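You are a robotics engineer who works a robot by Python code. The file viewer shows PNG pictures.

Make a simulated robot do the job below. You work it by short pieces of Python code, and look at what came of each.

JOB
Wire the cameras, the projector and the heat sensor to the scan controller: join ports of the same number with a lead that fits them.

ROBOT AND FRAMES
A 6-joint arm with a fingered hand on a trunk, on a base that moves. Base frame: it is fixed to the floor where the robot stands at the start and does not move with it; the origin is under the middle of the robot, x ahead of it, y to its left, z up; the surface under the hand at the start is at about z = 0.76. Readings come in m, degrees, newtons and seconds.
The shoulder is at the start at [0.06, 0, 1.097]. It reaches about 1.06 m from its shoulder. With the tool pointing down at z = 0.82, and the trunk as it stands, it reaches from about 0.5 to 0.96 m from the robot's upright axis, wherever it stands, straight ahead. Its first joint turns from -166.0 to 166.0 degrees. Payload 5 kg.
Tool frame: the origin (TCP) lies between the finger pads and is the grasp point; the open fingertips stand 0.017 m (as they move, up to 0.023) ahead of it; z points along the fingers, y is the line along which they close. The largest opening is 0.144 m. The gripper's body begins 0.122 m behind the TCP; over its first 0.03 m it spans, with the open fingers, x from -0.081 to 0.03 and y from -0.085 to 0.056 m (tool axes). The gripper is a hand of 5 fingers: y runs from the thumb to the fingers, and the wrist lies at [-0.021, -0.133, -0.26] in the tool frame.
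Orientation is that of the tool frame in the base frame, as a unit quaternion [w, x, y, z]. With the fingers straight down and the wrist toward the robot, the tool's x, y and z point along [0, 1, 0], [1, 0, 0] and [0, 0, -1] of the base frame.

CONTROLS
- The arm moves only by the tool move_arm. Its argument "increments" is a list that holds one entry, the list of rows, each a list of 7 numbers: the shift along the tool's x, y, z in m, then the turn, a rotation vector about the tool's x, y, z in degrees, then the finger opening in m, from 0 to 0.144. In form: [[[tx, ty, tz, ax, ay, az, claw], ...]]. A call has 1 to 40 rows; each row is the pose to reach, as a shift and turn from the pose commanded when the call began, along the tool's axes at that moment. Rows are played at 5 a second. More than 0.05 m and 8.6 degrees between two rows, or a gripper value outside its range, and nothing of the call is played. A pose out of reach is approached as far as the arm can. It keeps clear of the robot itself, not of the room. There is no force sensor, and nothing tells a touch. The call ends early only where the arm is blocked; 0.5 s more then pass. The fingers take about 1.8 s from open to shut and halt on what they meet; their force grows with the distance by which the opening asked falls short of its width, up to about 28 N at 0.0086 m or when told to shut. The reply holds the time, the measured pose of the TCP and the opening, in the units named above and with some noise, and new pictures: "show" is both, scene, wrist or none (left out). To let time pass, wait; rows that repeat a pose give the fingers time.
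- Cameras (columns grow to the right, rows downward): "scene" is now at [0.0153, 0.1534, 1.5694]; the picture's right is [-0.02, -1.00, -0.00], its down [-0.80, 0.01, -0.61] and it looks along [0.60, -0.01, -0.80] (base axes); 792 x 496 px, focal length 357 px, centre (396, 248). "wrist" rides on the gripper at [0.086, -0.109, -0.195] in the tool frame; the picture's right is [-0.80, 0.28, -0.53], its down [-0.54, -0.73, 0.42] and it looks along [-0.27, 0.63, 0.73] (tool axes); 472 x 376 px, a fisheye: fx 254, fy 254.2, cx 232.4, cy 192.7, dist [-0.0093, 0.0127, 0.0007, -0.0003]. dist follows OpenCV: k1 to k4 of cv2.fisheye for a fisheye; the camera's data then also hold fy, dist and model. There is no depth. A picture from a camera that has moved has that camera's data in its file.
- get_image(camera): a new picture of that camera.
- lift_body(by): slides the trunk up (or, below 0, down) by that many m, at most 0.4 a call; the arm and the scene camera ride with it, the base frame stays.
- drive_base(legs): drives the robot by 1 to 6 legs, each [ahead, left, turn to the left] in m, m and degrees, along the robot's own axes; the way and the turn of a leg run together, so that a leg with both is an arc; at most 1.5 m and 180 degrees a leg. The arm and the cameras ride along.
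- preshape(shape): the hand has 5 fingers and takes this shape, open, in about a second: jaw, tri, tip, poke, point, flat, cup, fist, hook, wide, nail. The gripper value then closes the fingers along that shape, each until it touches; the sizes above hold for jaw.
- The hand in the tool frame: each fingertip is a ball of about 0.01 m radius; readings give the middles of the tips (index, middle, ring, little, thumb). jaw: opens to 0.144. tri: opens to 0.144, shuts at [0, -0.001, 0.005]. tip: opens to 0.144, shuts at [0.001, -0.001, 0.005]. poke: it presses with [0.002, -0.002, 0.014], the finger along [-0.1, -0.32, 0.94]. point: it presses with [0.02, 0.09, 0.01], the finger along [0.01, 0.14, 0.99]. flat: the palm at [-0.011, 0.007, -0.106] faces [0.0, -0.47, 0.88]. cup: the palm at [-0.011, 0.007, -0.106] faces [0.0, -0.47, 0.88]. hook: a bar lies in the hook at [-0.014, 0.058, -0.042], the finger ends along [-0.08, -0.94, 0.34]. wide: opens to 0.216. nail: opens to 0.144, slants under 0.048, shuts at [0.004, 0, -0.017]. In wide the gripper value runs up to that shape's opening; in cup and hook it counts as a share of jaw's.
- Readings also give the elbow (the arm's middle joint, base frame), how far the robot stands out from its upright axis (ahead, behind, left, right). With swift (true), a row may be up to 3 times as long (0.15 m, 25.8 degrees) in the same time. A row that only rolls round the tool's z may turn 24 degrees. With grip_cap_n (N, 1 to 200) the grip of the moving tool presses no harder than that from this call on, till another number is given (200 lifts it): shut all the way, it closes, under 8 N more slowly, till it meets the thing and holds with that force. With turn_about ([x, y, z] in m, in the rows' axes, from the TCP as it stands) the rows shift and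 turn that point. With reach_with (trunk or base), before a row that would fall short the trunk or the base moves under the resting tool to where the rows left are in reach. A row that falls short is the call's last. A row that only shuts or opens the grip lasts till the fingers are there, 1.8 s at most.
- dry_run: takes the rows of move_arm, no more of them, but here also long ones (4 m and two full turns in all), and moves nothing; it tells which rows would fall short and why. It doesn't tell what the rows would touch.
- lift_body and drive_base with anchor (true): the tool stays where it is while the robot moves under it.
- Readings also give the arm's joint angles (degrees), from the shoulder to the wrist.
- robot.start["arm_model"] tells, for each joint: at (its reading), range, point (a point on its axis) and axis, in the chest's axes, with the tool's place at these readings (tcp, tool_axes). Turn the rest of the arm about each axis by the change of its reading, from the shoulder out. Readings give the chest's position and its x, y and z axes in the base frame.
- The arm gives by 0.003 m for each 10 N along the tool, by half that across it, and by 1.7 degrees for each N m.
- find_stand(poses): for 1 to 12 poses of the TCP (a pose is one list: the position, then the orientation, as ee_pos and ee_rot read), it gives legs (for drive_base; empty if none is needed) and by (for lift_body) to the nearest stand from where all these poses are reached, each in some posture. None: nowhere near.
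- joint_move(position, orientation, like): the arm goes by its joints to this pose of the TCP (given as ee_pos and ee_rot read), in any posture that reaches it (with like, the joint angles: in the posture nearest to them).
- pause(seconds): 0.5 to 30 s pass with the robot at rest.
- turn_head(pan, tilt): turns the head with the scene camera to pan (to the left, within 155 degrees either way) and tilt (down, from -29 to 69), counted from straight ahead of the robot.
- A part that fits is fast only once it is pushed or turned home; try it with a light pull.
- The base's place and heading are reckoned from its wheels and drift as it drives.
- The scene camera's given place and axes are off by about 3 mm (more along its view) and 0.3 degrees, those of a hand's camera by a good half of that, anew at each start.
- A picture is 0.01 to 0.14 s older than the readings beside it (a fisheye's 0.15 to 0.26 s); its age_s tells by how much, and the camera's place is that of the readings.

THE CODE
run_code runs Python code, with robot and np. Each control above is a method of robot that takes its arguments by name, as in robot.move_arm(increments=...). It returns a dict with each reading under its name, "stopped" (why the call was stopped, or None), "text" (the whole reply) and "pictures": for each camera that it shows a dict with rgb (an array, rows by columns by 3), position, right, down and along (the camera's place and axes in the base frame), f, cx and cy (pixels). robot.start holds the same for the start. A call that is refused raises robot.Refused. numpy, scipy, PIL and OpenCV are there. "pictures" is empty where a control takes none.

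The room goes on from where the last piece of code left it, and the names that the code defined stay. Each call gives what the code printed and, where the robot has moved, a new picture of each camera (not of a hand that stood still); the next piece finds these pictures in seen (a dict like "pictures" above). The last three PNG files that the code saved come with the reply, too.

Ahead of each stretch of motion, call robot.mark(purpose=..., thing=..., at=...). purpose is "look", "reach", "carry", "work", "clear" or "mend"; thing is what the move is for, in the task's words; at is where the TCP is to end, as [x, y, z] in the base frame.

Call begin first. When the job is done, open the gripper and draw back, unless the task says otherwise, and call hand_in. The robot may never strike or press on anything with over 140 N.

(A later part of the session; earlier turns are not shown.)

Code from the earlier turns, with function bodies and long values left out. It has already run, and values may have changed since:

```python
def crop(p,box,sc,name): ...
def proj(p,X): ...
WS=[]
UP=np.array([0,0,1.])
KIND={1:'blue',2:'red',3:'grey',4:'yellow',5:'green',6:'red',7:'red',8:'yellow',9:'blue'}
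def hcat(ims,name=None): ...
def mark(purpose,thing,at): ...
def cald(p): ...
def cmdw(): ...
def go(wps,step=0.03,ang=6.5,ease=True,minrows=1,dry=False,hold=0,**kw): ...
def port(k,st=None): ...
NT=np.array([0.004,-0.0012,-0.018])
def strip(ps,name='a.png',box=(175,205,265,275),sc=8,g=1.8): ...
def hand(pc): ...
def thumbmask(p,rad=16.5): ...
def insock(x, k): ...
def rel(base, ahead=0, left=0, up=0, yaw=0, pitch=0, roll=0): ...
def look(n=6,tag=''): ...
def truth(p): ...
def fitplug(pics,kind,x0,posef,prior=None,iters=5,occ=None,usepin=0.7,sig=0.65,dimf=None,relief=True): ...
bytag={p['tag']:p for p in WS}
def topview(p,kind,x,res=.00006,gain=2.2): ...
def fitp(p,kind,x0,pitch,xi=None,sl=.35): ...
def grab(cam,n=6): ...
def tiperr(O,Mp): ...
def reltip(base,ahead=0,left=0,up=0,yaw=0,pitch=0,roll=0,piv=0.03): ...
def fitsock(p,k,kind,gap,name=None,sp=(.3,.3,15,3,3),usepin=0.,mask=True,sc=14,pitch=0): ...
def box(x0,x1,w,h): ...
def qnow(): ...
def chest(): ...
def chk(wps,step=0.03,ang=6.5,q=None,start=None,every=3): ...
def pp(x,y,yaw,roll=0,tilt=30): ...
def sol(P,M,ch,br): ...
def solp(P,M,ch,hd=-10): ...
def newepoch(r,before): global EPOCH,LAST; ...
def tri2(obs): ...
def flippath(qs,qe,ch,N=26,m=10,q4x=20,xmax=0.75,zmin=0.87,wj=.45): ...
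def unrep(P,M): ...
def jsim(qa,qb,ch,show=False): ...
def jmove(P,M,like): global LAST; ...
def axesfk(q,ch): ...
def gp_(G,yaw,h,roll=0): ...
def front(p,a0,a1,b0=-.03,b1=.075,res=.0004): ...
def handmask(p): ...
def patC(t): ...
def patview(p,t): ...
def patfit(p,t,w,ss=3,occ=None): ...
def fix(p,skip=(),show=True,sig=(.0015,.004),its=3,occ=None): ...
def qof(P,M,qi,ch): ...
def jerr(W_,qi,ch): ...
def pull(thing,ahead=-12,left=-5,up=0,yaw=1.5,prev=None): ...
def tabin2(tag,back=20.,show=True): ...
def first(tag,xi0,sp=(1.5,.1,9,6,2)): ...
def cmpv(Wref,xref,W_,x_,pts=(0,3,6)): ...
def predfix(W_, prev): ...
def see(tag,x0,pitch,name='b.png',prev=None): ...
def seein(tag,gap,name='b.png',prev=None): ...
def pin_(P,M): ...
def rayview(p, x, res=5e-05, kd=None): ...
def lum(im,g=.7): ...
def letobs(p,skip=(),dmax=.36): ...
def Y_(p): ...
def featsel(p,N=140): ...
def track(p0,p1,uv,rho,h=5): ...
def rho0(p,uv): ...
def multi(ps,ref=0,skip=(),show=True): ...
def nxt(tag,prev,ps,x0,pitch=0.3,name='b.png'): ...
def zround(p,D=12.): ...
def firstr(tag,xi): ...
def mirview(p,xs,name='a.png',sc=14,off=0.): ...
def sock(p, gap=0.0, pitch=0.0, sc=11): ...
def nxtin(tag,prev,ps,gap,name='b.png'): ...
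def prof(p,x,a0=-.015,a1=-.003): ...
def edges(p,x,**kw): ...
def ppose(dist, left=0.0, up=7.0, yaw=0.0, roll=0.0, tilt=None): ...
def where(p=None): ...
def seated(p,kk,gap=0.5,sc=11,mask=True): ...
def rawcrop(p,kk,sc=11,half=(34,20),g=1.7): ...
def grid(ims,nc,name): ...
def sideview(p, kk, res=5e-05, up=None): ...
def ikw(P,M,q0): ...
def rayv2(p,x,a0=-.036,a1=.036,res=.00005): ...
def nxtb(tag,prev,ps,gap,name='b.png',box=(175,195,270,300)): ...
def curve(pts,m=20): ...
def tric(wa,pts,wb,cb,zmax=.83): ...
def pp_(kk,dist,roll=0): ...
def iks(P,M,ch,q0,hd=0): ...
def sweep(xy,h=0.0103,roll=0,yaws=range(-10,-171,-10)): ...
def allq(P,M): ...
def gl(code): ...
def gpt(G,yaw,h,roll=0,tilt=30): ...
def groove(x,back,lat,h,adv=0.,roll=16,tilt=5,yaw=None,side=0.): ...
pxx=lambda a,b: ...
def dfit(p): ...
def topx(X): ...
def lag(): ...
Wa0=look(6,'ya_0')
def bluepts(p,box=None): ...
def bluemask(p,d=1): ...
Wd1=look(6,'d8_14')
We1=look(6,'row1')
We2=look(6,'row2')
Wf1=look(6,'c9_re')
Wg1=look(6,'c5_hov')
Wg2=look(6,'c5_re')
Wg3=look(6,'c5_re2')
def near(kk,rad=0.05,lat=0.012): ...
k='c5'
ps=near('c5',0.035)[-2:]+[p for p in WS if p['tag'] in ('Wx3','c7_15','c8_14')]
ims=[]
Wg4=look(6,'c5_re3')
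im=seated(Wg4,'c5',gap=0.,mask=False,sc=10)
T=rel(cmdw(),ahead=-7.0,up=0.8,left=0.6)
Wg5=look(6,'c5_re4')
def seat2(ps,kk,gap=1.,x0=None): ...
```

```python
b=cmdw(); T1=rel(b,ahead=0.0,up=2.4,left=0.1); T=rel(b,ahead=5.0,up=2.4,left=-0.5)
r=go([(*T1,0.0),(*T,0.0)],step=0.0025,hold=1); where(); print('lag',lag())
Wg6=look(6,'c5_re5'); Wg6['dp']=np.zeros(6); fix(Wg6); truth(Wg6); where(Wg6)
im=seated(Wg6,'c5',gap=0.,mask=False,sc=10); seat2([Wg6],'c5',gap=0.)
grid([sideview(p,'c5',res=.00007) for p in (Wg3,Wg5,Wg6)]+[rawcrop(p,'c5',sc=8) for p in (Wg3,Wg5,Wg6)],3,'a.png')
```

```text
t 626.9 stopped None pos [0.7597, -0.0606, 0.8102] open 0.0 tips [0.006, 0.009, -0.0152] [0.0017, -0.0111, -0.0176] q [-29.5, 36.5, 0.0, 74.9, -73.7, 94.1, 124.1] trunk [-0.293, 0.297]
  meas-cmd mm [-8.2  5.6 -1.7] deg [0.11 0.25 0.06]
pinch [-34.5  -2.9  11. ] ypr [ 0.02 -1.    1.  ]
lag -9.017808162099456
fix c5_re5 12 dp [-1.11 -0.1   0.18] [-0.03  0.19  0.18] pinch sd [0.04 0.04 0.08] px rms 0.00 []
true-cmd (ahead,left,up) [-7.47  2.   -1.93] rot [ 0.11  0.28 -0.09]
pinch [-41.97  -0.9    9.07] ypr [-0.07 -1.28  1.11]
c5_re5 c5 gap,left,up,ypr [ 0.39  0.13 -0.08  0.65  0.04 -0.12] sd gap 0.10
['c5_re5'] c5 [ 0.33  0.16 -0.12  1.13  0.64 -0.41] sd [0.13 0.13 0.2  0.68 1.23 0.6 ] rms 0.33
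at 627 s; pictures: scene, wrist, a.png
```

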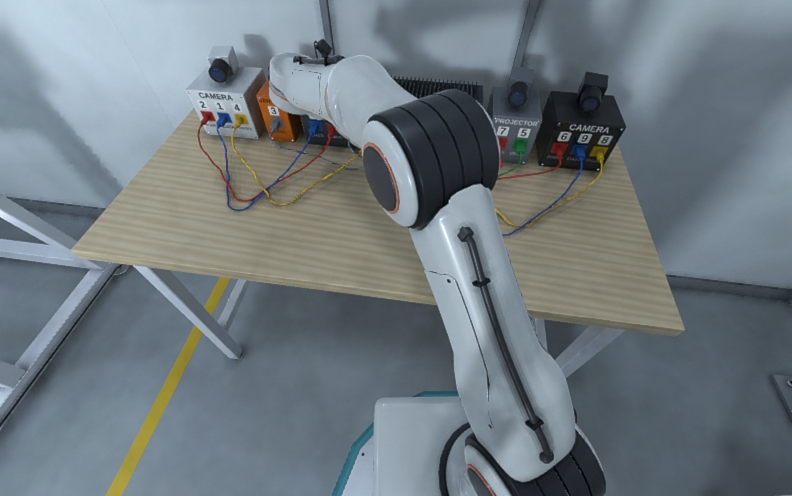

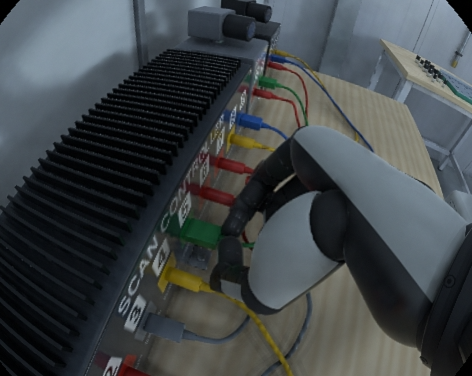

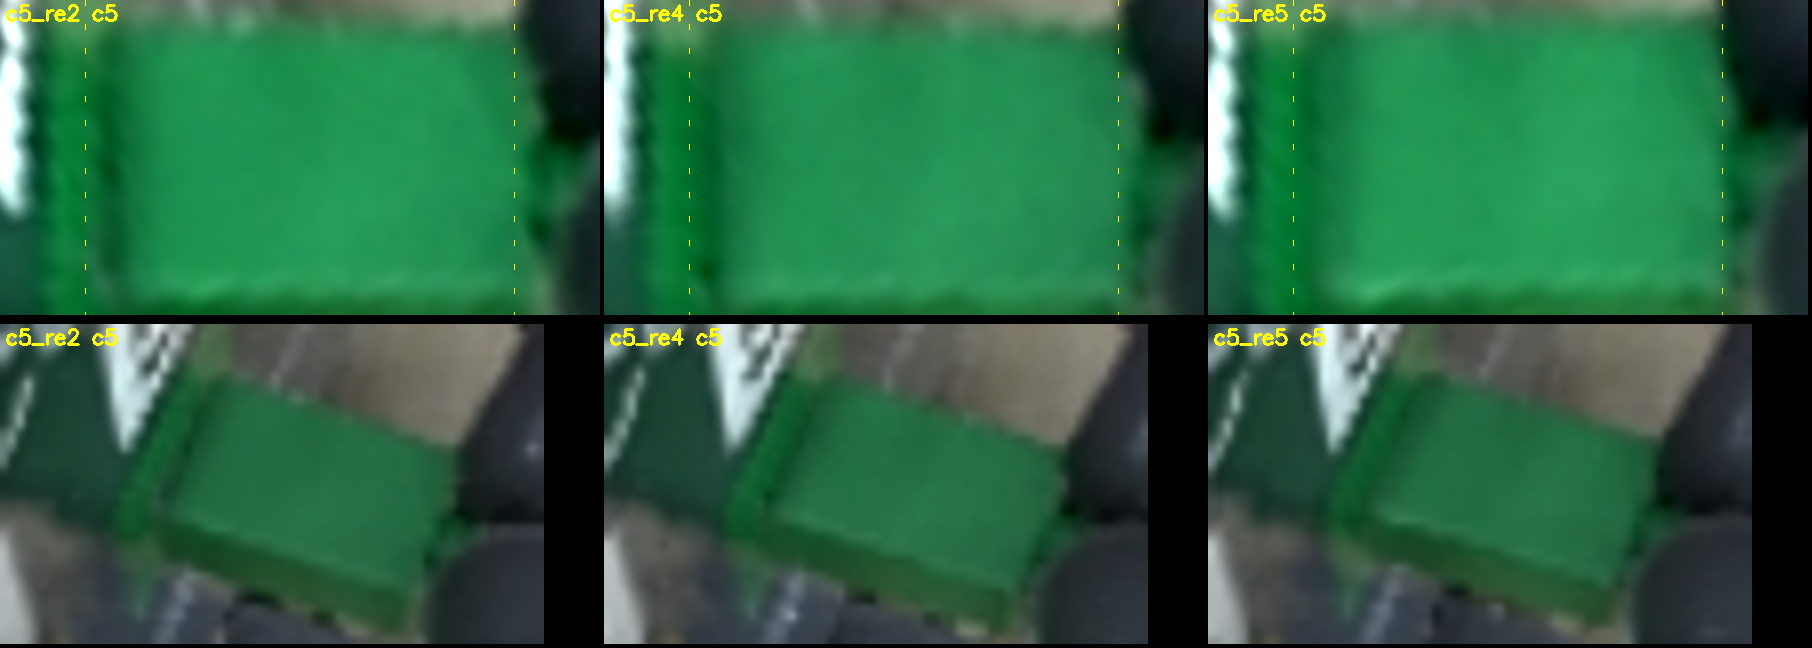

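```python
b=cmdw(); T1=rel(b,ahead=-5.5,left=0.6,up=-0.5); T2=rel(b,ahead=-9.5,left=0.8,up=-0.8)
mark('work','green lead plug in controller port 5: light pull',T2[0]+T2[1]@NT)
r=go([(*T1,0.0)],step=0.005,grip_cap_n=6)
r=go([(*T2,0.0)],step=0.003,hold=1,grip_cap_n=3); where(); print('lag',lag())
Wg7=look(6,'c5_re6'); Wg7['dp']=np.zeros(6); fix(Wg7); truth(Wg7); where(Wg7)
im=seated(Wg7,'c5',gap=0.,mask=False,sc=10); seated(Wg7,'c6',gap=-.5,mask=False); seated(Wg7,'c4',gap=-.5,mask=False)
for p in (bytag['c5_home'],bytag['c5_pull'],[q_ for q_ in WS if q_['tag']=='Wx3'][-1]): seated(p,'c5',gap=0.,mask=False)
ps=[Wg2,Wg7,[q_ for q_ in WS if q_['tag']=='Wx3'][-1]]
grid([sideview(p,'c5',res=.00007) for p in ps]+[rawcrop(p,'c5',sc=8) for p in ps],3,'a.png')
```

```text
t 627.8 stopped None pos [0.76, -0.0609, 0.8105] open 0.0 tips [0.0051, 0.0088, -0.015] [0.0024, -0.0114, -0.0186] q [-29.6, 36.2, 0.0, 75.5, -73.8, 93.6, 124.5] trunk [-0.293, 0.297]
  meas-cmd mm [-2.6  3.8 -0.9] deg [0.03 0.01 0.28]
t 628.5 stopped None pos [0.7561, -0.0623, 0.8095] open 0.0 tips [0.0051, 0.0088, -0.015] [0.003, -0.0106, -0.0179] q [-29.8, 35.7, 0.0, 76.3, -73.7, 93.5, 124.9] trunk [-0.293, 0.297]
  meas-cmd mm [-2.6  1.5 -1.6] deg [0.15 0.14 0.32]
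pinch [-44.   -2.1  10.2] ypr [ 0.02 -1.    1.  ]
lag -2.777950078180639
fix: too few
true-cmd (ahead,left,up) [-3.86  1.3  -0.23] rot [0.11 0.11 0.33]
pinch [-47.86  -0.8    9.97] ypr [ 0.35 -1.11  1.11]
c5_re6 c5 gap,left,up,ypr [ 3.98  0.18 -0.07 -0.16  0.08  0.01] sd gap 0.11
c5_re6 c6 gap,left,up,ypr [ 2.87 -0.01  0.1  -1.75 -0.39  0.15] sd gap 0.22
c5_re6 c4 gap,left,up,ypr [ 3.47  0.33  0.02 -1.01 -0.4  -0.11] sd gap 0.10
c5_home c5 gap,left,up,ypr [ 0.04  0.04 -0.05 -1.36  0.07  0.12] sd gap 0.10
c5_pull c5 gap,left,up,ypr [-0.03  0.39 -0.11 -2.35 -0.06  0.16] sd gap 0.10
Wx3 c5 gap,left,up,ypr [ 0.14  0.2  -0.15 -0.09  0.15  0.37] sd gap 0.07
at 629 s; pictures: scene, wrist, a.png
```

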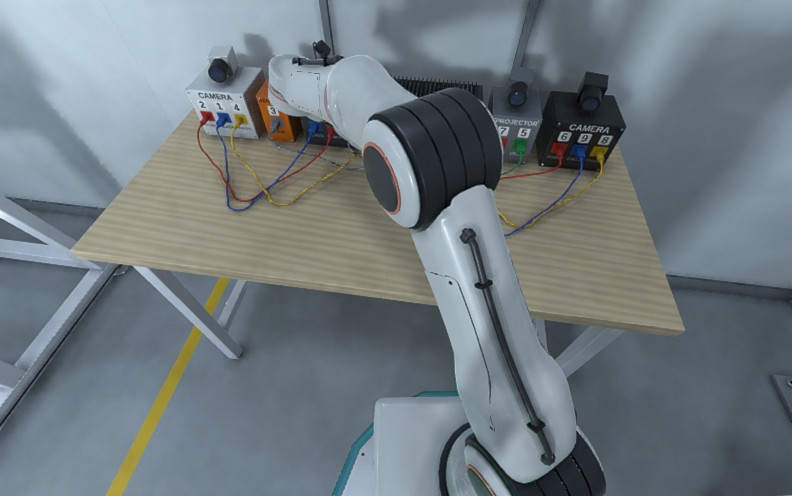

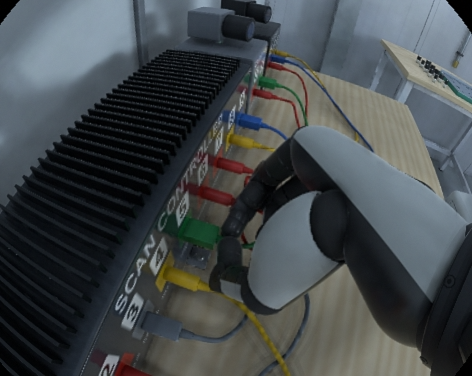

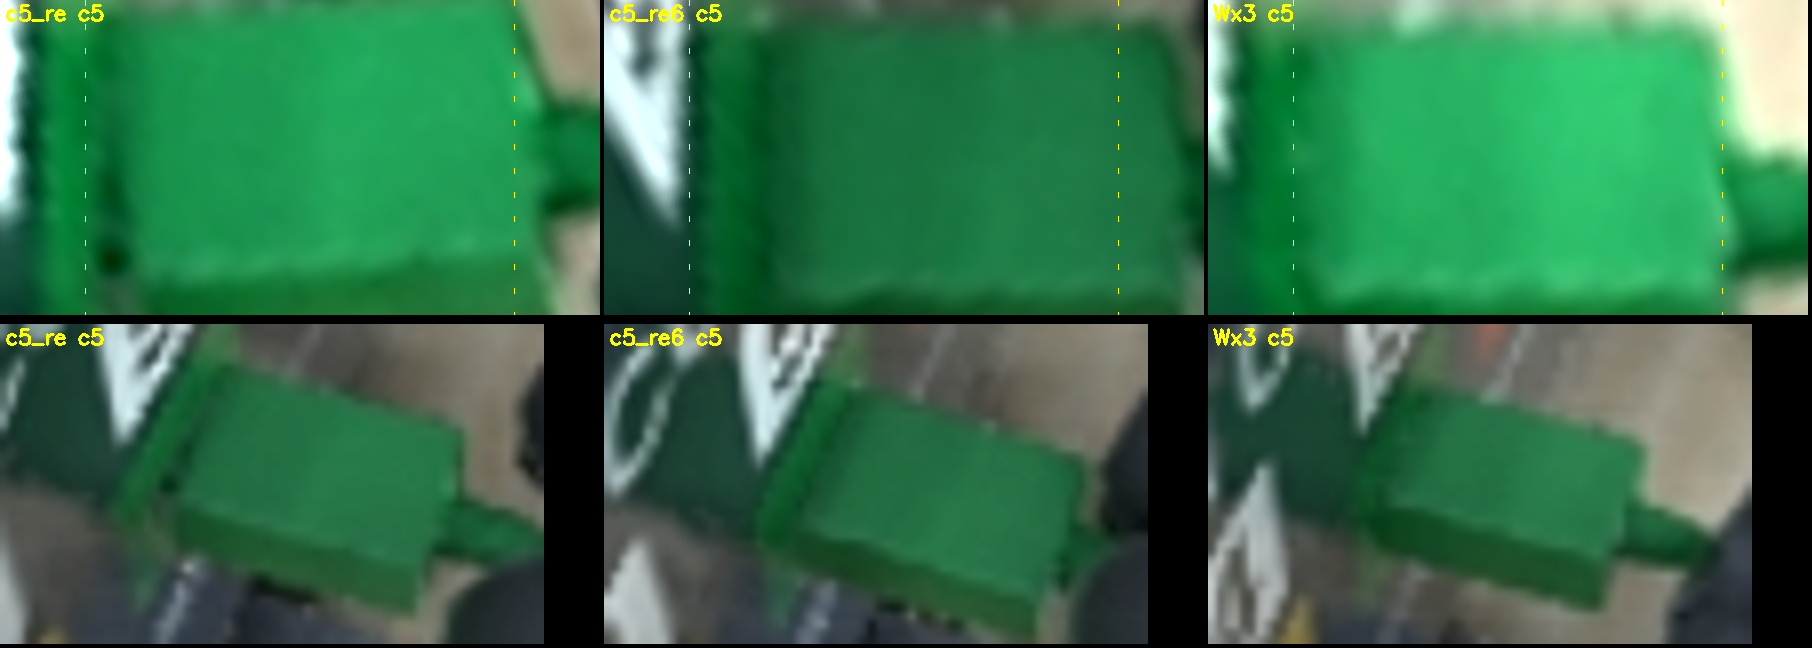

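```python
Wg7=look(8,'c5_re6'); Wg7['dp']=np.zeros(6); predfix(Wg7,Wg5); fix(Wg7); multi([Wg2,Wg5,Wg6,Wg7],ref=1,skip=['P'+k],show=False); truth(Wg7); where(Wg7)
for p in (Wg2,Wg6,Wg7):
    for kk,g in (('c5',0.),('c6',-.5),('c4',-.5)): seated(p,kk,gap=g,mask=False)
ps=[Wg2,Wg7,[q_ for q_ in WS if q_['tag']=='Wx3'][-1]]
grid([sideview(p,'c5',res=.00007) for p in ps]+[rawcrop(p,'c5',sc=8) for p in ps],3,'a.png')
```

```text
fix c5_re6 12 dp [-4.08 -0.69  0.84] [0.01 0.09 0.12] pinch sd [0.04 0.04 0.08] px rms 0.02 []
true-cmd (ahead,left,up) [ 0.1   1.36 -0.73] rot [0.11 0.09 0.18]
pinch [-43.9   -0.74   9.47] ypr [ 0.2  -1.09  1.11]
c5_re c5 gap,left,up,ypr [ 1.47 -0.01 -0.01  4.39 -0.13  0.34] sd gap 0.07
c5_re c6 gap,left,up,ypr [-0.52  0.13 -0.01 -2.19 -0.21  0.14] sd gap 0.22
c5_re c4 gap,left,up,ypr [-0.71  0.51  0.02 -0.5  -0.27 -0.09] sd gap 0.10
c5_re5 c5 gap,left,up,ypr [ 0.42  0.14 -0.08  0.66  0.03 -0.12] sd gap 0.10
c5_re5 c6 gap,left,up,ypr [-0.36  0.14 -0.01 -2.12 -0.2   0.12] sd gap 0.22
c5_re5 c4 gap,left,up,ypr [-0.74  0.51  0.03 -0.98 -0.33 -0.14] sd gap 0.11
c5_re6 c5 gap,left,up,ypr [ 0.38  0.31 -0.1  -0.53  0.05  0.07] sd gap 0.10
c5_re6 c6 gap,left,up,ypr [-0.98  0.17 -0.01 -2.21 -0.28  0.14] sd gap 0.22
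c5_re6 c4 gap,left,up,ypr [-0.6   0.55  0.02 -0.88 -0.29 -0.11] sd gap 0.10
at 629 s; pictures: a.png
```

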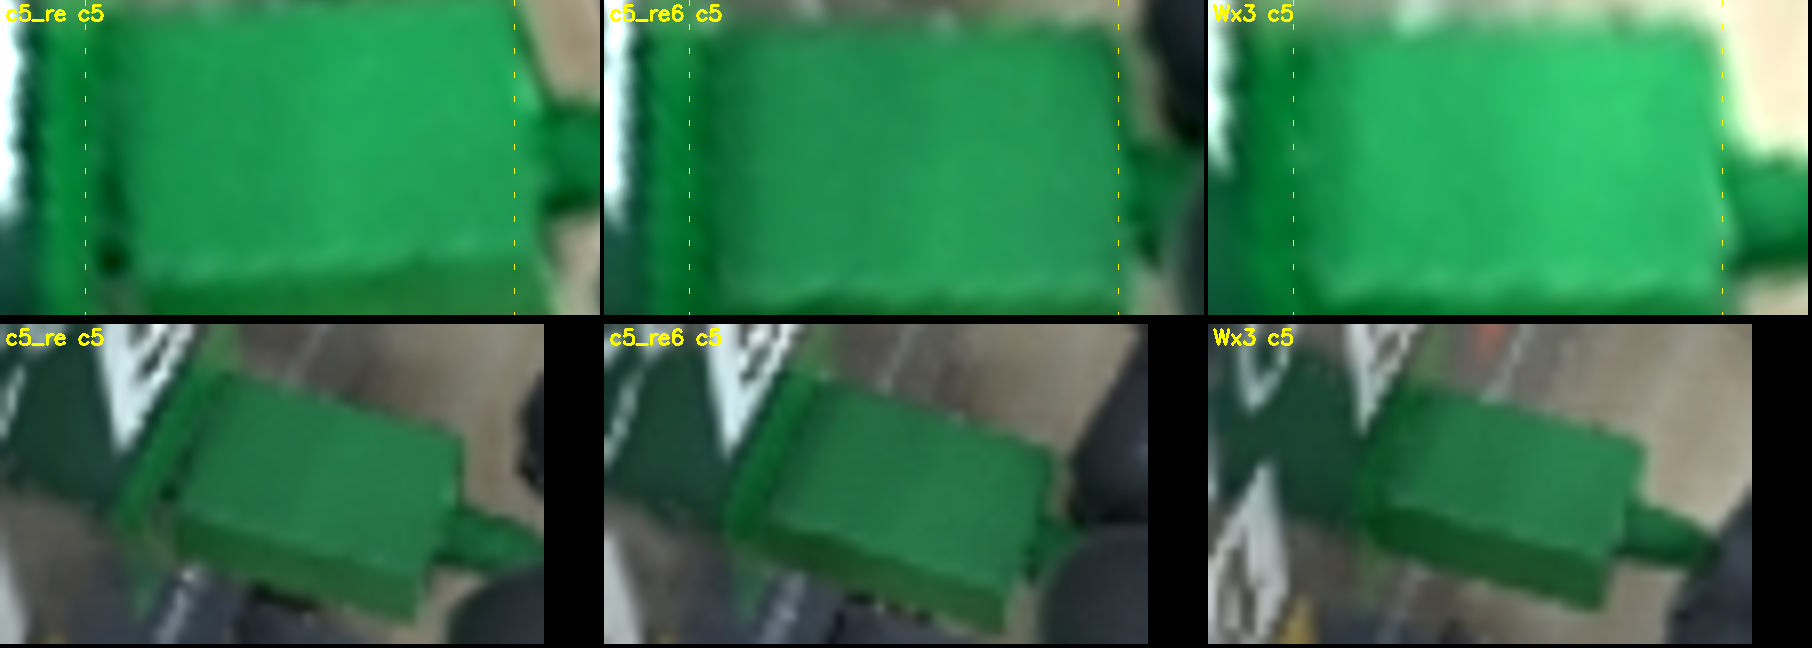

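```python
b=cmdw(); T1=rel(b,up=27)
k='c3'; kind='grey'; Th=ppose(47,left=-5,up=31,yaw=0,roll=2,tilt=28)
k='c4'; Tm=ppose(49,left=0,up=39,roll=1.5,tilt=28.5); k='c3'
wps=[(*T1,0.009,0.012),(*Tm,0.0105,0.03),(*Th,0.0105,0.03)]; chk(wps)
TG=ppose(44,left=-1,up=9,roll=2,tilt=28)
for dist in (44,34): print(ikw(*ppose(dist,left=-2,up=10,roll=1,tilt=28),qnow()))
mark('clear','green lead plug in controller port 5',T1[0]+T1[1]@NT)
r=go([(*b,0.009)],grip_cap_n=200)
r=go(wps[:1])
mark('mend','grey lead plug in controller port 3',TG[0]+TG[1]@NT)
r=go(wps[1:],hold=1); where()
Wh1=look(6,'c3_hov'); Wh1['dp']=np.zeros(6); fix(Wh1); truth(Wh1); where(Wh1)
grid([seated(Wh1,kk,gap=g,mask=False,sc=8) for kk,g in (('c6',-.5),('c5',.3),('c4',-.5),('c3',2.),('c2',-.5),('c1',0.))],3,'a.png')
crop(Wh1,(100,150,330,376),6,'b.png')
```

```text
0 [ 0.758 -0.056  0.818] [-30.  36.   0.  75. -74.  94. 124.] 
3 [ 0.758 -0.047  0.839] [-30.  36.   0.  72. -75.  98. 121.] 
6 [0.768 0.026 0.834] [-35.  45.   0.  57. -77. 107. 115.] 
7 [0.77  0.032 0.832] [-35.  46.   0.  55. -77. 108. 114.] 
rows 8 max joint step 5.3
(array([-35.,  49.,   0.,  55., -77., 108., 116.]), 0.0)
(array([-35.,  50.,   0.,  52., -78., 108., 114.]), 0.0)
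t 630.0 stopped None pos [0.7559, -0.0619, 0.8095] open 0.0091 tips [0.0043, 0.0145, -0.0154] [0.0031, -0.0165, -0.0173] q [-29.8, 35.7, 0.0, 76.3, -73.7, 93.6, 124.9] trunk [-0.293, 0.297]
  meas-cmd mm [-2.8  1.9 -1.6] deg [0.15 0.14 0.32]
t 631.5 stopped None pos [0.758, -0.0622, 0.8364] open 0.009 tips [0.0043, 0.0145, -0.0154] [0.0031, -0.0165, -0.0173] q [-29.8, 34.5, 0.0, 74.3, -74.5, 96.4, 121.4] trunk [-0.293, 0.297]
  meas-cmd mm [-0.7  1.6 -1.7] deg [ 0.22 -0.01  0.45]
t 633.0 stopped None pos [0.7689, 0.0257, 0.8302] open 0.009 tips [0.0043, 0.0145, -0.0154] [0.0031, -0.0165, -0.0173] q [-35.4, 46.2, 0.0, 55.6, -77.6, 108.8, 114.5] trunk [-0.293, 0.297]
  meas-cmd mm [-2.4  0.8 -1.6] deg [-0.38  0.08 -0.04]
pinch [-47.  -5.  31.] ypr [ 0.07 -2.    2.  ]
fix c3_hov 10 dp [-1.35  0.17  0.36] [-0.01  0.2   0.24] pinch sd [0.04 0.04 0.12] px rms 0.02 []
true-cmd (ahead,left,up) [-2.01  0.27 -0.67] rot [-0.47 -0.07 -0.24]
pinch [-49.01  -4.73  30.33] ypr [-0.19 -1.93  1.53]
c3_hov c6 gap,left,up,ypr [-0.49 -0.03  0.06 -2.85 -0.09 -0.02] sd gap 0.34
c3_hov c5 gap,left,up,ypr [ 0.36  0.19 -0.18 -0.79  0.21 -0.06] sd gap 0.09
c3_hov c4 gap,left,up,ypr [-0.92 -0.    0.04 -1.05 -0.14 -0.  ] sd gap 0.22
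c3_hov c3 gap,left,up,ypr [ 1.98  0.06 -0.01  3.3   0.03 -0.05] sd gap 0.16
c3_hov c2 gap,left,up,ypr [-0.45  0.3   0.04  0.15 -0.25 -0.01] sd gap 0.15
c3_hov c1 gap,left,up,ypr [ 0.55  0.51  0.05 -0.54  0.05 -0.4 ] sd gap 0.07
at 633 s; pictures: scene, wrist, a.png, b.png
```

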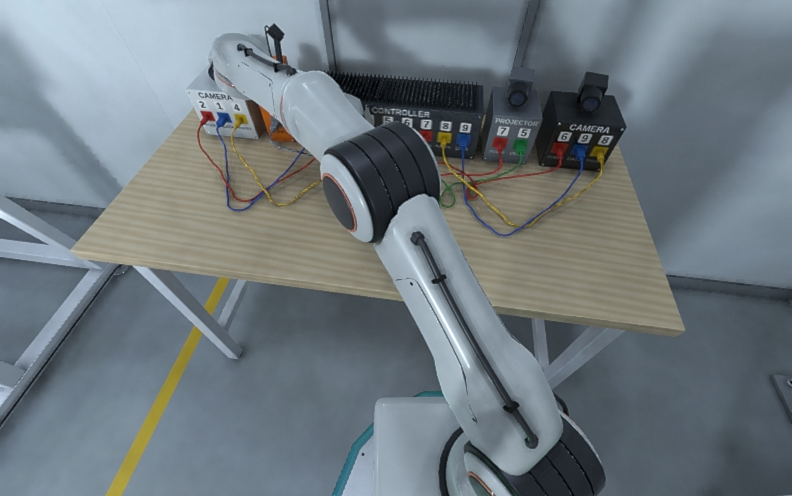

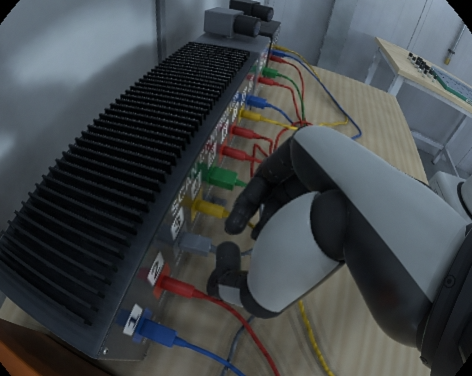

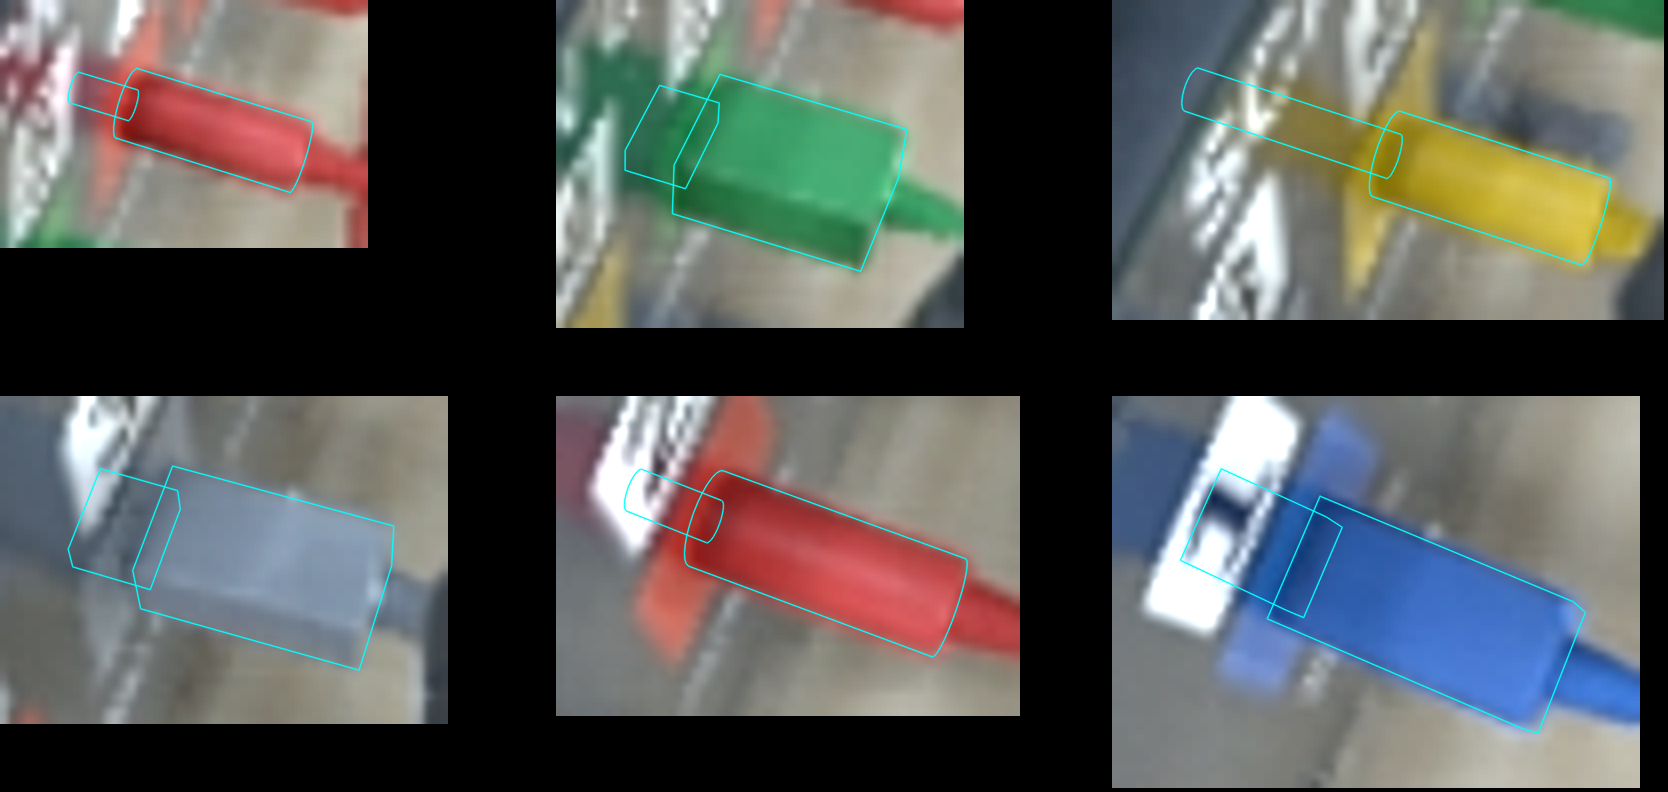

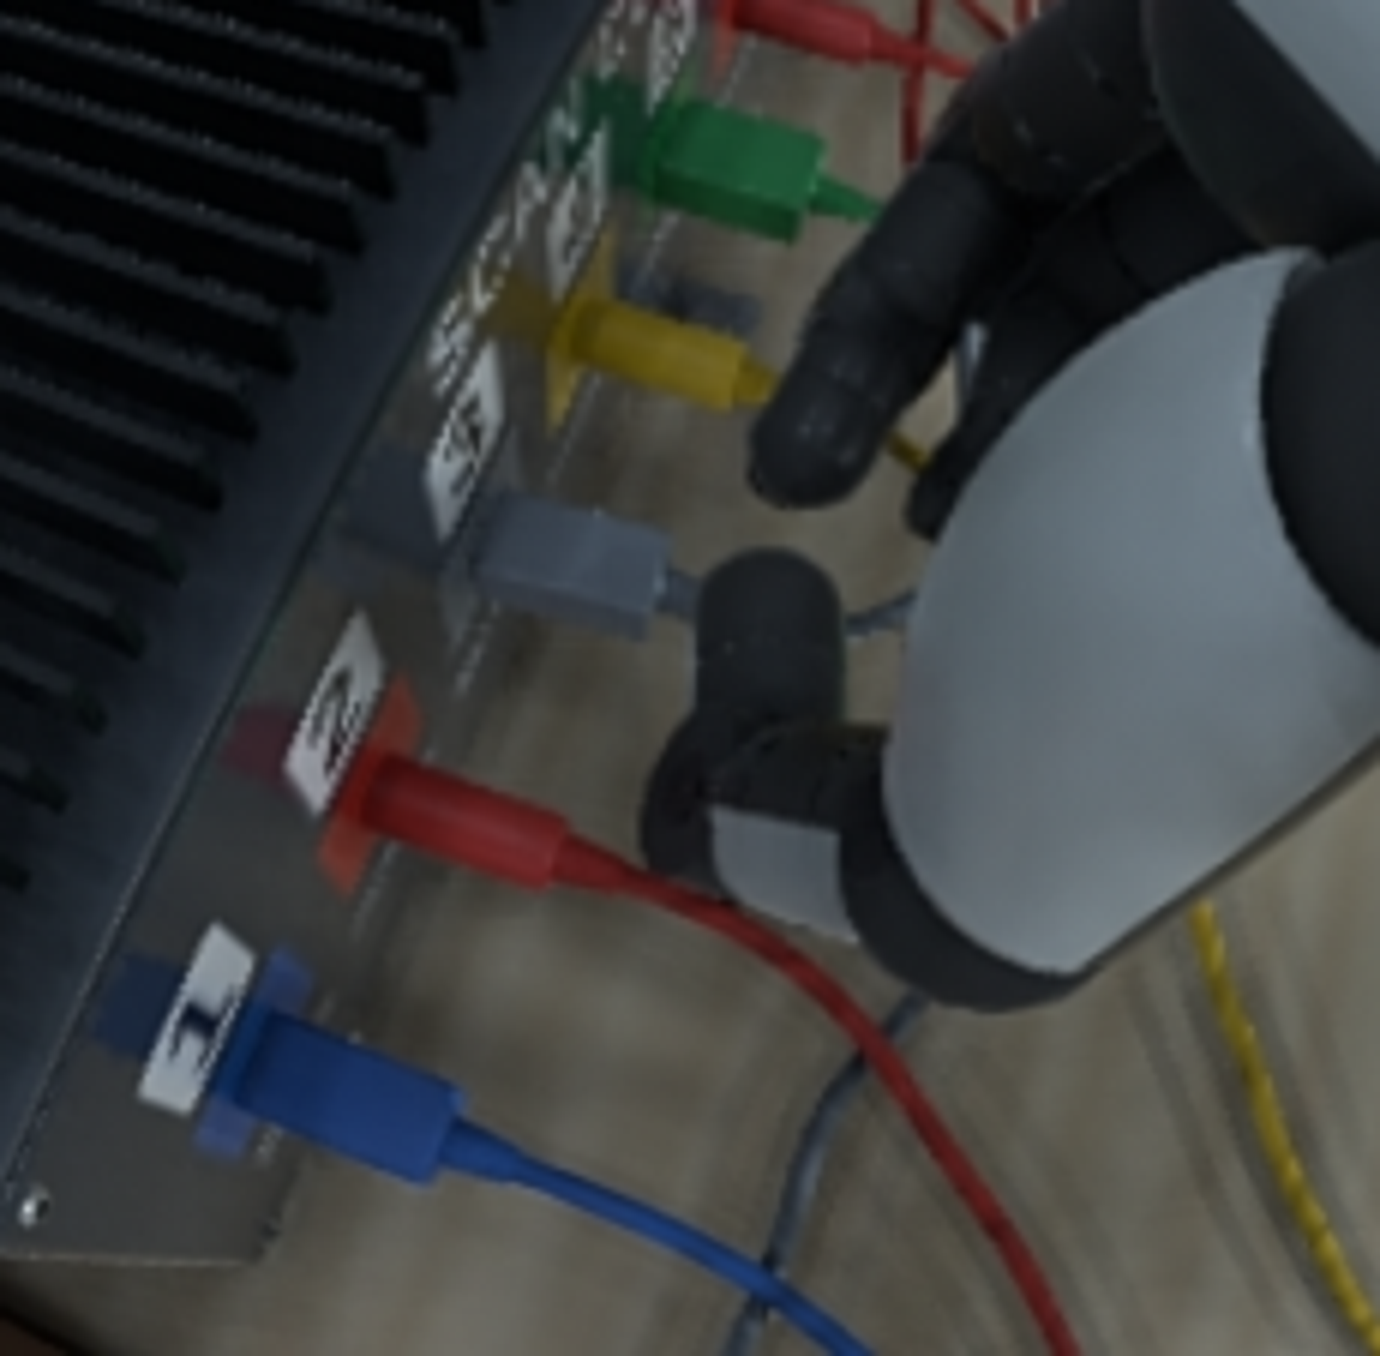

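```python
x3=seat2([Wg1,Wg7,Wh1],'c3',x0=[2.,0,0,4,1,0])
O,Mp=insock(x3,'c3'); C,n_=port('c3'); tail=O-Mp[:,0]*0.041-C; tl=tail@np.cross(UP,n_)*1e3; tz=tail[2]*1e3; print('tail left,up',tl,tz)
T=ppose(42.5,left=tl-0.7-0.5,up=tz+9.2+0.6,yaw=2.0,roll=1.3,tilt=29)
r=go([(*T,0.0105)],step=0.008,hold=1); where()
Wh2=look(6,'c3_re'); Wh2['dp']=np.zeros(6); predfix(Wh2,Wh1); fix(Wh2); truth(Wh2); where(Wh2)
im=seated(Wh2,'c3',gap=2.,mask=False,sc=10); seated(Wh2,'c4',gap=-.5,mask=False)
hcat([np.array(strip([Wh2],None,box=(160,180,280,310),sc=7)),im],'b.png');
```

```text
['c5_hov', 'c5_re6', 'c3_hov'] c3 [ 2.19  0.33 -0.02  3.62 -0.31  2.87] sd [0.09 0.09 0.17 0.26 0.57 0.51] rms 0.32
tail left,up -2.3959650689990557 0.21697128426856338
t 634.4 stopped None pos [0.7751, 0.0281, 0.8107] open 0.0104 tips [0.0043, 0.0151, -0.0158] [0.0031, -0.0165, -0.0173] q [-35.4, 45.8, 0.0, 59.3, -76.0, 102.9, 118.5] trunk [-0.293, 0.297]
  meas-cmd mm [-1.2  2.7 -0.2] deg [0.02 0.07 0.38]
pinch [-42.5   -3.6   10.02] ypr [ 2.02 -1.    1.3 ]
fix c3_re 12 dp [-1.53 -0.62  0.18] [0.13 0.01 0.17] pinch sd [0.05 0.04 0.1 ] px rms 0.02 []
true-cmd (ahead,left,up) [-2.23  1.76 -0.58] rot [0.02 0.03 0.15]
pinch [-44.73  -1.83   9.43] ypr [ 2.17 -1.03  1.32]
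c3_re c3 gap,left,up,ypr [ 1.67  0.01 -0.01  3.27  0.03  0.17] sd gap 0.14
c3_re c4 gap,left,up,ypr [-1.21 -0.01  0.06 -1.48 -0.17  0.1 ] sd gap 0.17
at 634 s; pictures: scene, wrist, b.png
```

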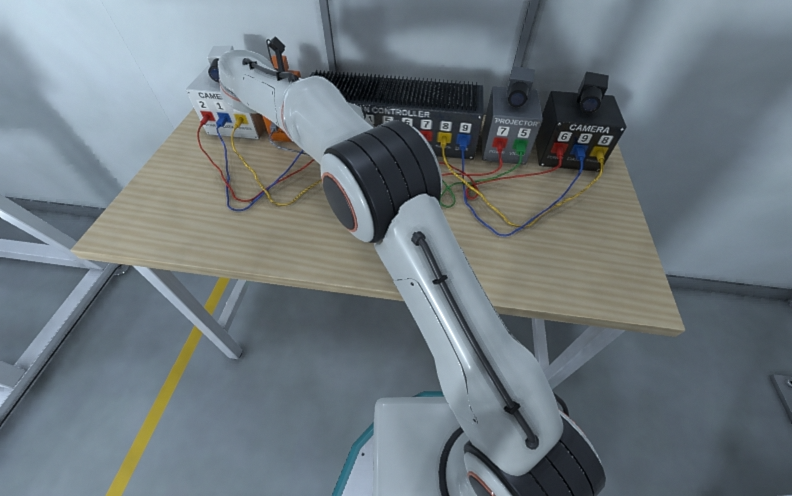

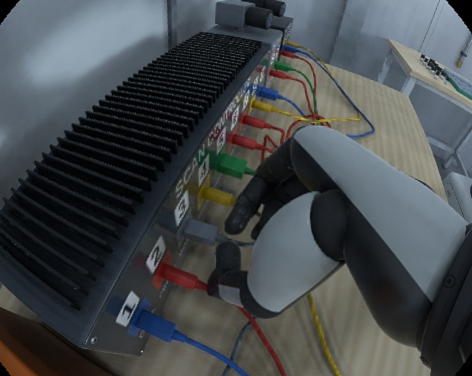

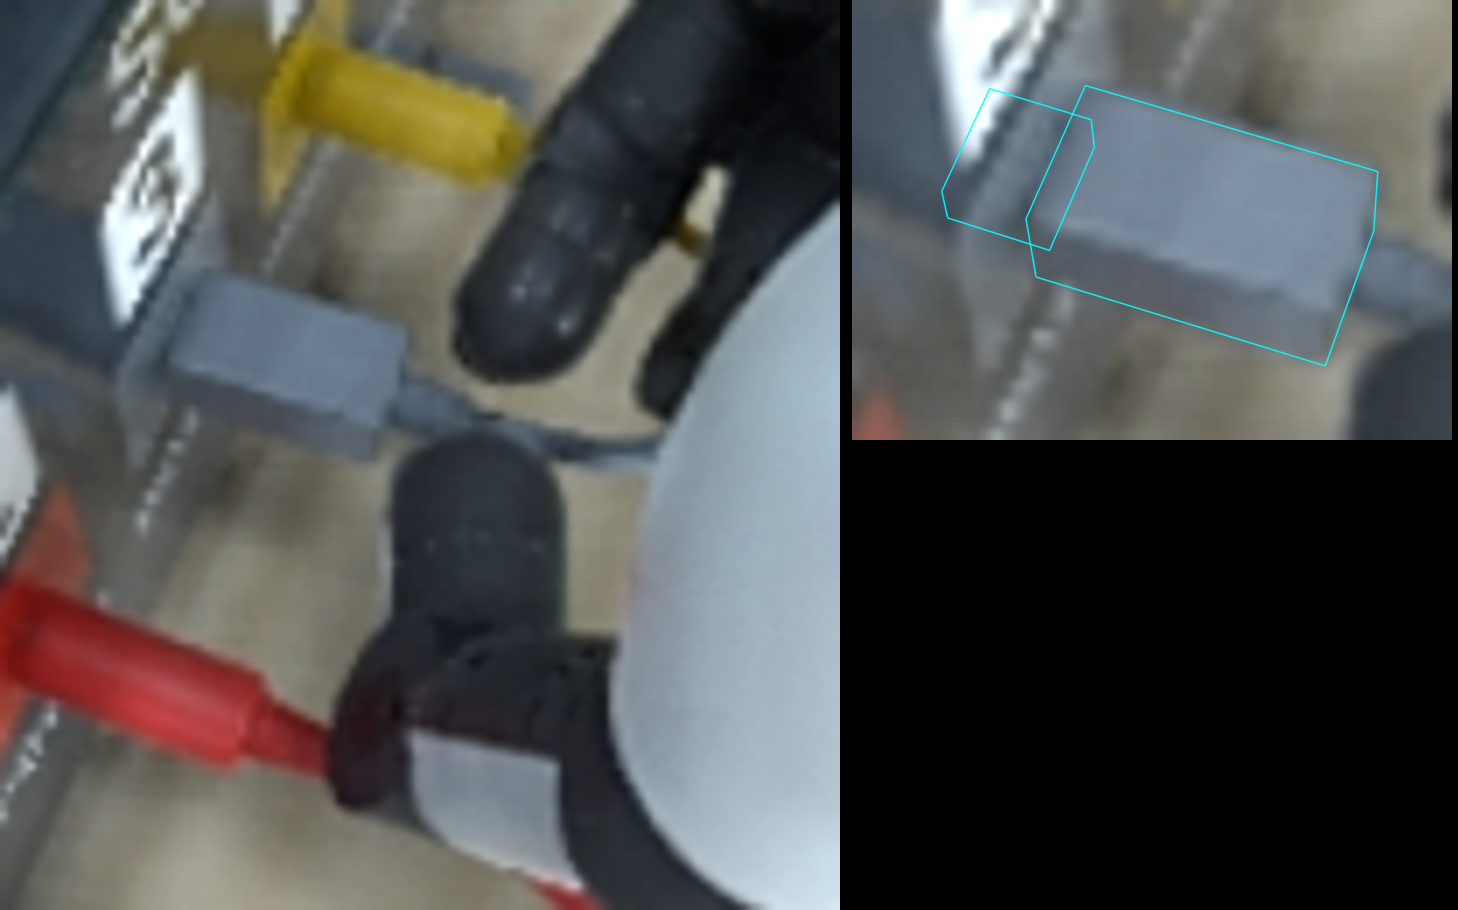

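```python
b=cmdw(); T0=rel(b,ahead=2.5,left=-0.5,up=-0.2)
r=go([(*T0,0.0)],grip_cap_n=13)
T1=rel(T0,ahead=2.0,left=1.4,yaw=-1.5,up=0.3); T=rel(T0,ahead=6.5,left=0.9,yaw=-2,up=0.7)
mark('work','grey lead plug into controller port 3',T[0]+T[1]@NT)
r=go([(*T1,0.0),(*T,0.0)],step=0.0025,hold=1); where(); print('lag',lag())
Wh3=look(6,'c3_re2'); Wh3['dp']=np.zeros(6); fix(Wh3); truth(Wh3); where(Wh3)
im=seated(Wh3,'c3',gap=1.,mask=False,sc=10); seated(Wh3,'c2',gap=-.5,mask=False); seated(Wh3,'c4',gap=-.5,mask=False)
for p in near('c3',0.035)[-2:]: seated(p,'c3',gap=1.,mask=False)
ps=[Wh2,Wh3,near('c3',0.035)[-1]]
grid([sideview(p,'c3',res=.00007) for p in ps]+[rawcrop(p,'c3',sc=8) for p in ps],3,'a.png')
```

```text
t 635.1 stopped None pos [0.7751, 0.0272, 0.8095] open 0.0002 tips [0.0052, 0.0108, -0.0154] [0.0024, -0.01, -0.0174] q [-35.2, 46.2, 0.0, 58.8, -76.0, 102.9, 118.2] trunk [-0.293, 0.297]
  meas-cmd mm [-3.5  2.8 -1.2] deg [0.03 0.18 0.38]
t 636.5 stopped None pos [0.7771, 0.0292, 0.8103] open 0.0002 tips [0.0052, 0.0108, -0.0154] [0.0023, -0.0109, -0.0166] q [-35.2, 48.4, 0.0, 55.1, -77.1, 106.5, 117.1] trunk [-0.293, 0.297]
  meas-cmd mm [-8.   5.2 -1.1] deg [0.17 0.27 0.04]
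pinch [-33.5   -3.2   10.52] ypr [ 0.02 -1.    1.3 ]
lag -8.809979855489384
fix c3_re2 12 dp [0.8  0.05 0.6 ] [ 0.06 -0.12 -0.03] pinch sd [0.06 0.04 0.11] px rms 0.01 []
true-cmd (ahead,left,up) [-7.82  2.78 -1.95] rot [0.29 0.1  0.11]
pinch [-41.32  -0.42   8.57] ypr [ 0.14 -1.1   1.59]
c3_re2 c3 gap,left,up,ypr [ 1.97  0.19 -0.07 -0.98 -0.02 -0.11] sd gap 0.13
c3_re2 c2 gap,left,up,ypr [-0.23  0.42  0.06 -0.05 -0.39 -0.18] sd gap 0.13
c3_re2 c4 gap,left,up,ypr [-1.13  0.21 -0.06 -1.31 -0.17  0.09] sd gap 0.20
c3_press c3 gap,left,up,ypr [ 0.41  0.46 -0.13 -1.86  0.    0.11] sd gap 0.13
c3_pull c3 gap,left,up,ypr [ 0.55  0.17 -0.08 -9.95  0.    0.18] sd gap 0.15
at 637 s; pictures: scene, wrist, a.png
```

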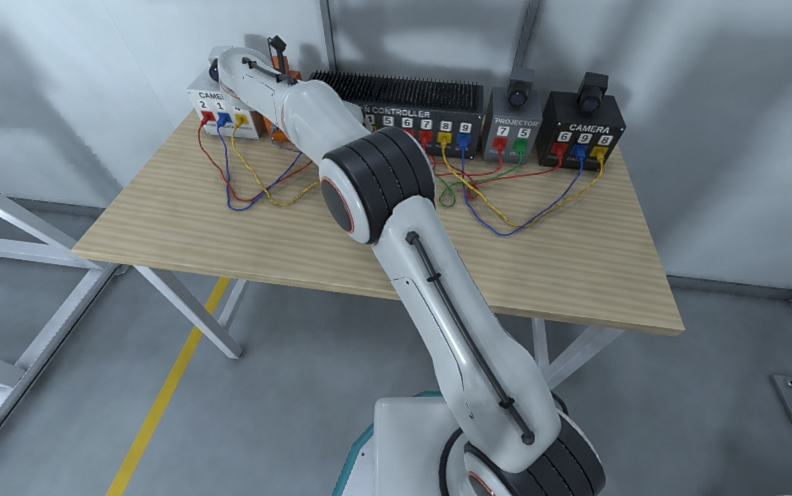

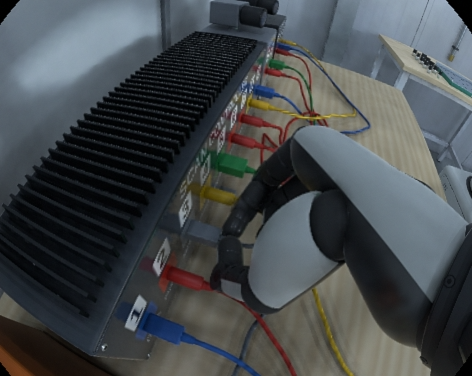

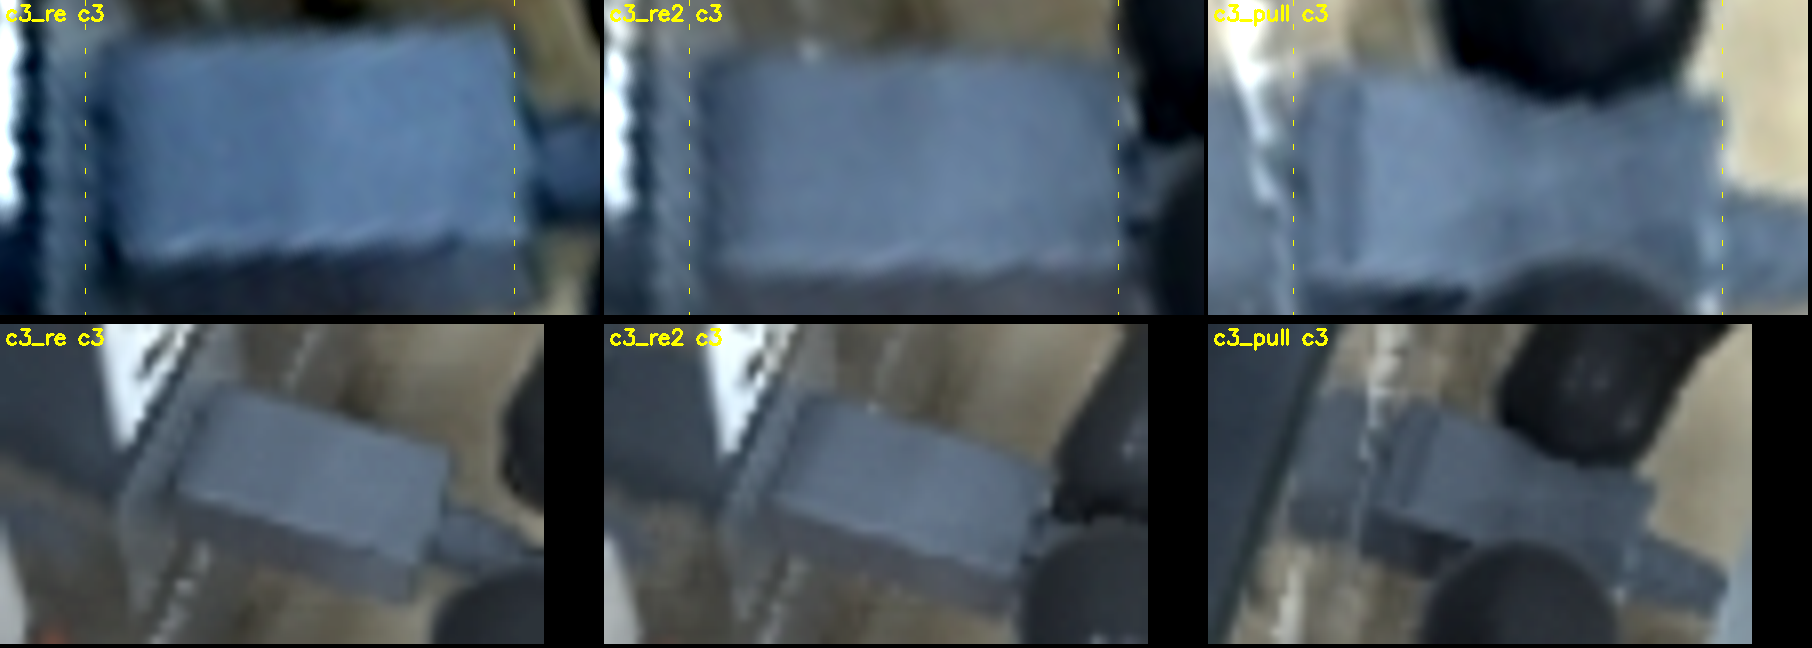

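```python
b=cmdw(); T1=rel(b,ahead=-5.5,left=0.7,up=-0.6); T2=rel(b,ahead=-9.5,left=0.9,up=-0.9)
mark('work','grey lead plug in controller port 3: light pull',T2[0]+T2[1]@NT)
r=go([(*T1,0.0)],step=0.005,grip_cap_n=6)
r=go([(*T2,0.0)],step=0.003,hold=1,grip_cap_n=3); where(); print('lag',lag())
Wh4=look(8,'c3_re3'); Wh4['dp']=np.zeros(6); predfix(Wh4,Wh2); fix(Wh4); multi([Wh1,Wh2,Wh3,Wh4],ref=1,skip=['P'+k],show=False); truth(Wh4); where(Wh4); where(Wh3)
for p in (Wh2,Wh4):
    for kk,g in (('c3',1.),('c2',-.5),('c4',-.5)): seated(p,kk,gap=g,mask=False)
ps=[Wh2,Wh4,near('c3',0.035)[-1]]
grid([sideview(p,'c3',res=.00007) for p in ps]+[rawcrop(p,'c3',sc=8,g=2.1) for p in ps],3,'a.png')
```

```text
t 637.4 stopped None pos [0.777, 0.0296, 0.8106] open 0.0002 tips [0.0052, 0.0108, -0.0154] [0.0023, -0.0109, -0.0166] q [-35.4, 48.2, 0.0, 55.5, -77.1, 106.3, 117.5] trunk [-0.293, 0.297]
  meas-cmd mm [-2.8  3.9 -0.2] deg [0.26 0.01 0.06]
t 638.5 stopped None pos [0.7741, 0.0279, 0.8083] open 0.0002 tips [0.0053, 0.0092, -0.0146] [0.0032, -0.0112, -0.0169] q [-35.5, 47.5, 0.0, 56.7, -76.9, 105.8, 118.0] trunk [-0.293, 0.297]
  meas-cmd mm [-1.8  1.3 -2.2] deg [0.11 0.17 0.26]
pinch [-43.    -2.3    9.62] ypr [ 0.02 -1.    1.3 ]
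lag -2.048164399691607
fix c3_re3 11 dp [-1.56  0.89 -0.59] [0.23 0.15 0.27] pinch sd [0.06 0.04 0.11] px rms 0.02 []
true-cmd (ahead,left,up) [-0.76  1.13 -1.79] rot [0.09 0.08 0.08]
pinch [-43.76  -1.16   7.83] ypr [ 0.11 -1.08  1.39]
pinch [-41.3   -0.47   8.54] ypr [ 0.1  -1.05  1.48]
c3_re c3 gap,left,up,ypr [ 1.69  0.03 -0.02  3.23  0.03  0.16] sd gap 0.14
c3_re c2 gap,left,up,ypr [-0.3   0.31  0.06  0.   -0.38 -0.15] sd gap 0.12
c3_re c4 gap,left,up,ypr [-1.19  0.02  0.04 -1.54 -0.18  0.11] sd gap 0.17
c3_re3 c3 gap,left,up,ypr [ 1.66  0.18 -0.07 -0.62  0.05 -0.16] sd gap 0.19
c3_re3 c2 gap,left,up,ypr [-0.21  0.3   0.05 -0.41 -0.4  -0.17] sd gap 0.12
c3_re3 c4 gap,left,up,ypr [-0.72 -0.01  0.04 -1.46 -0.13  0.06] sd gap 0.17
at 638 s; pictures: scene, wrist, a.png
```

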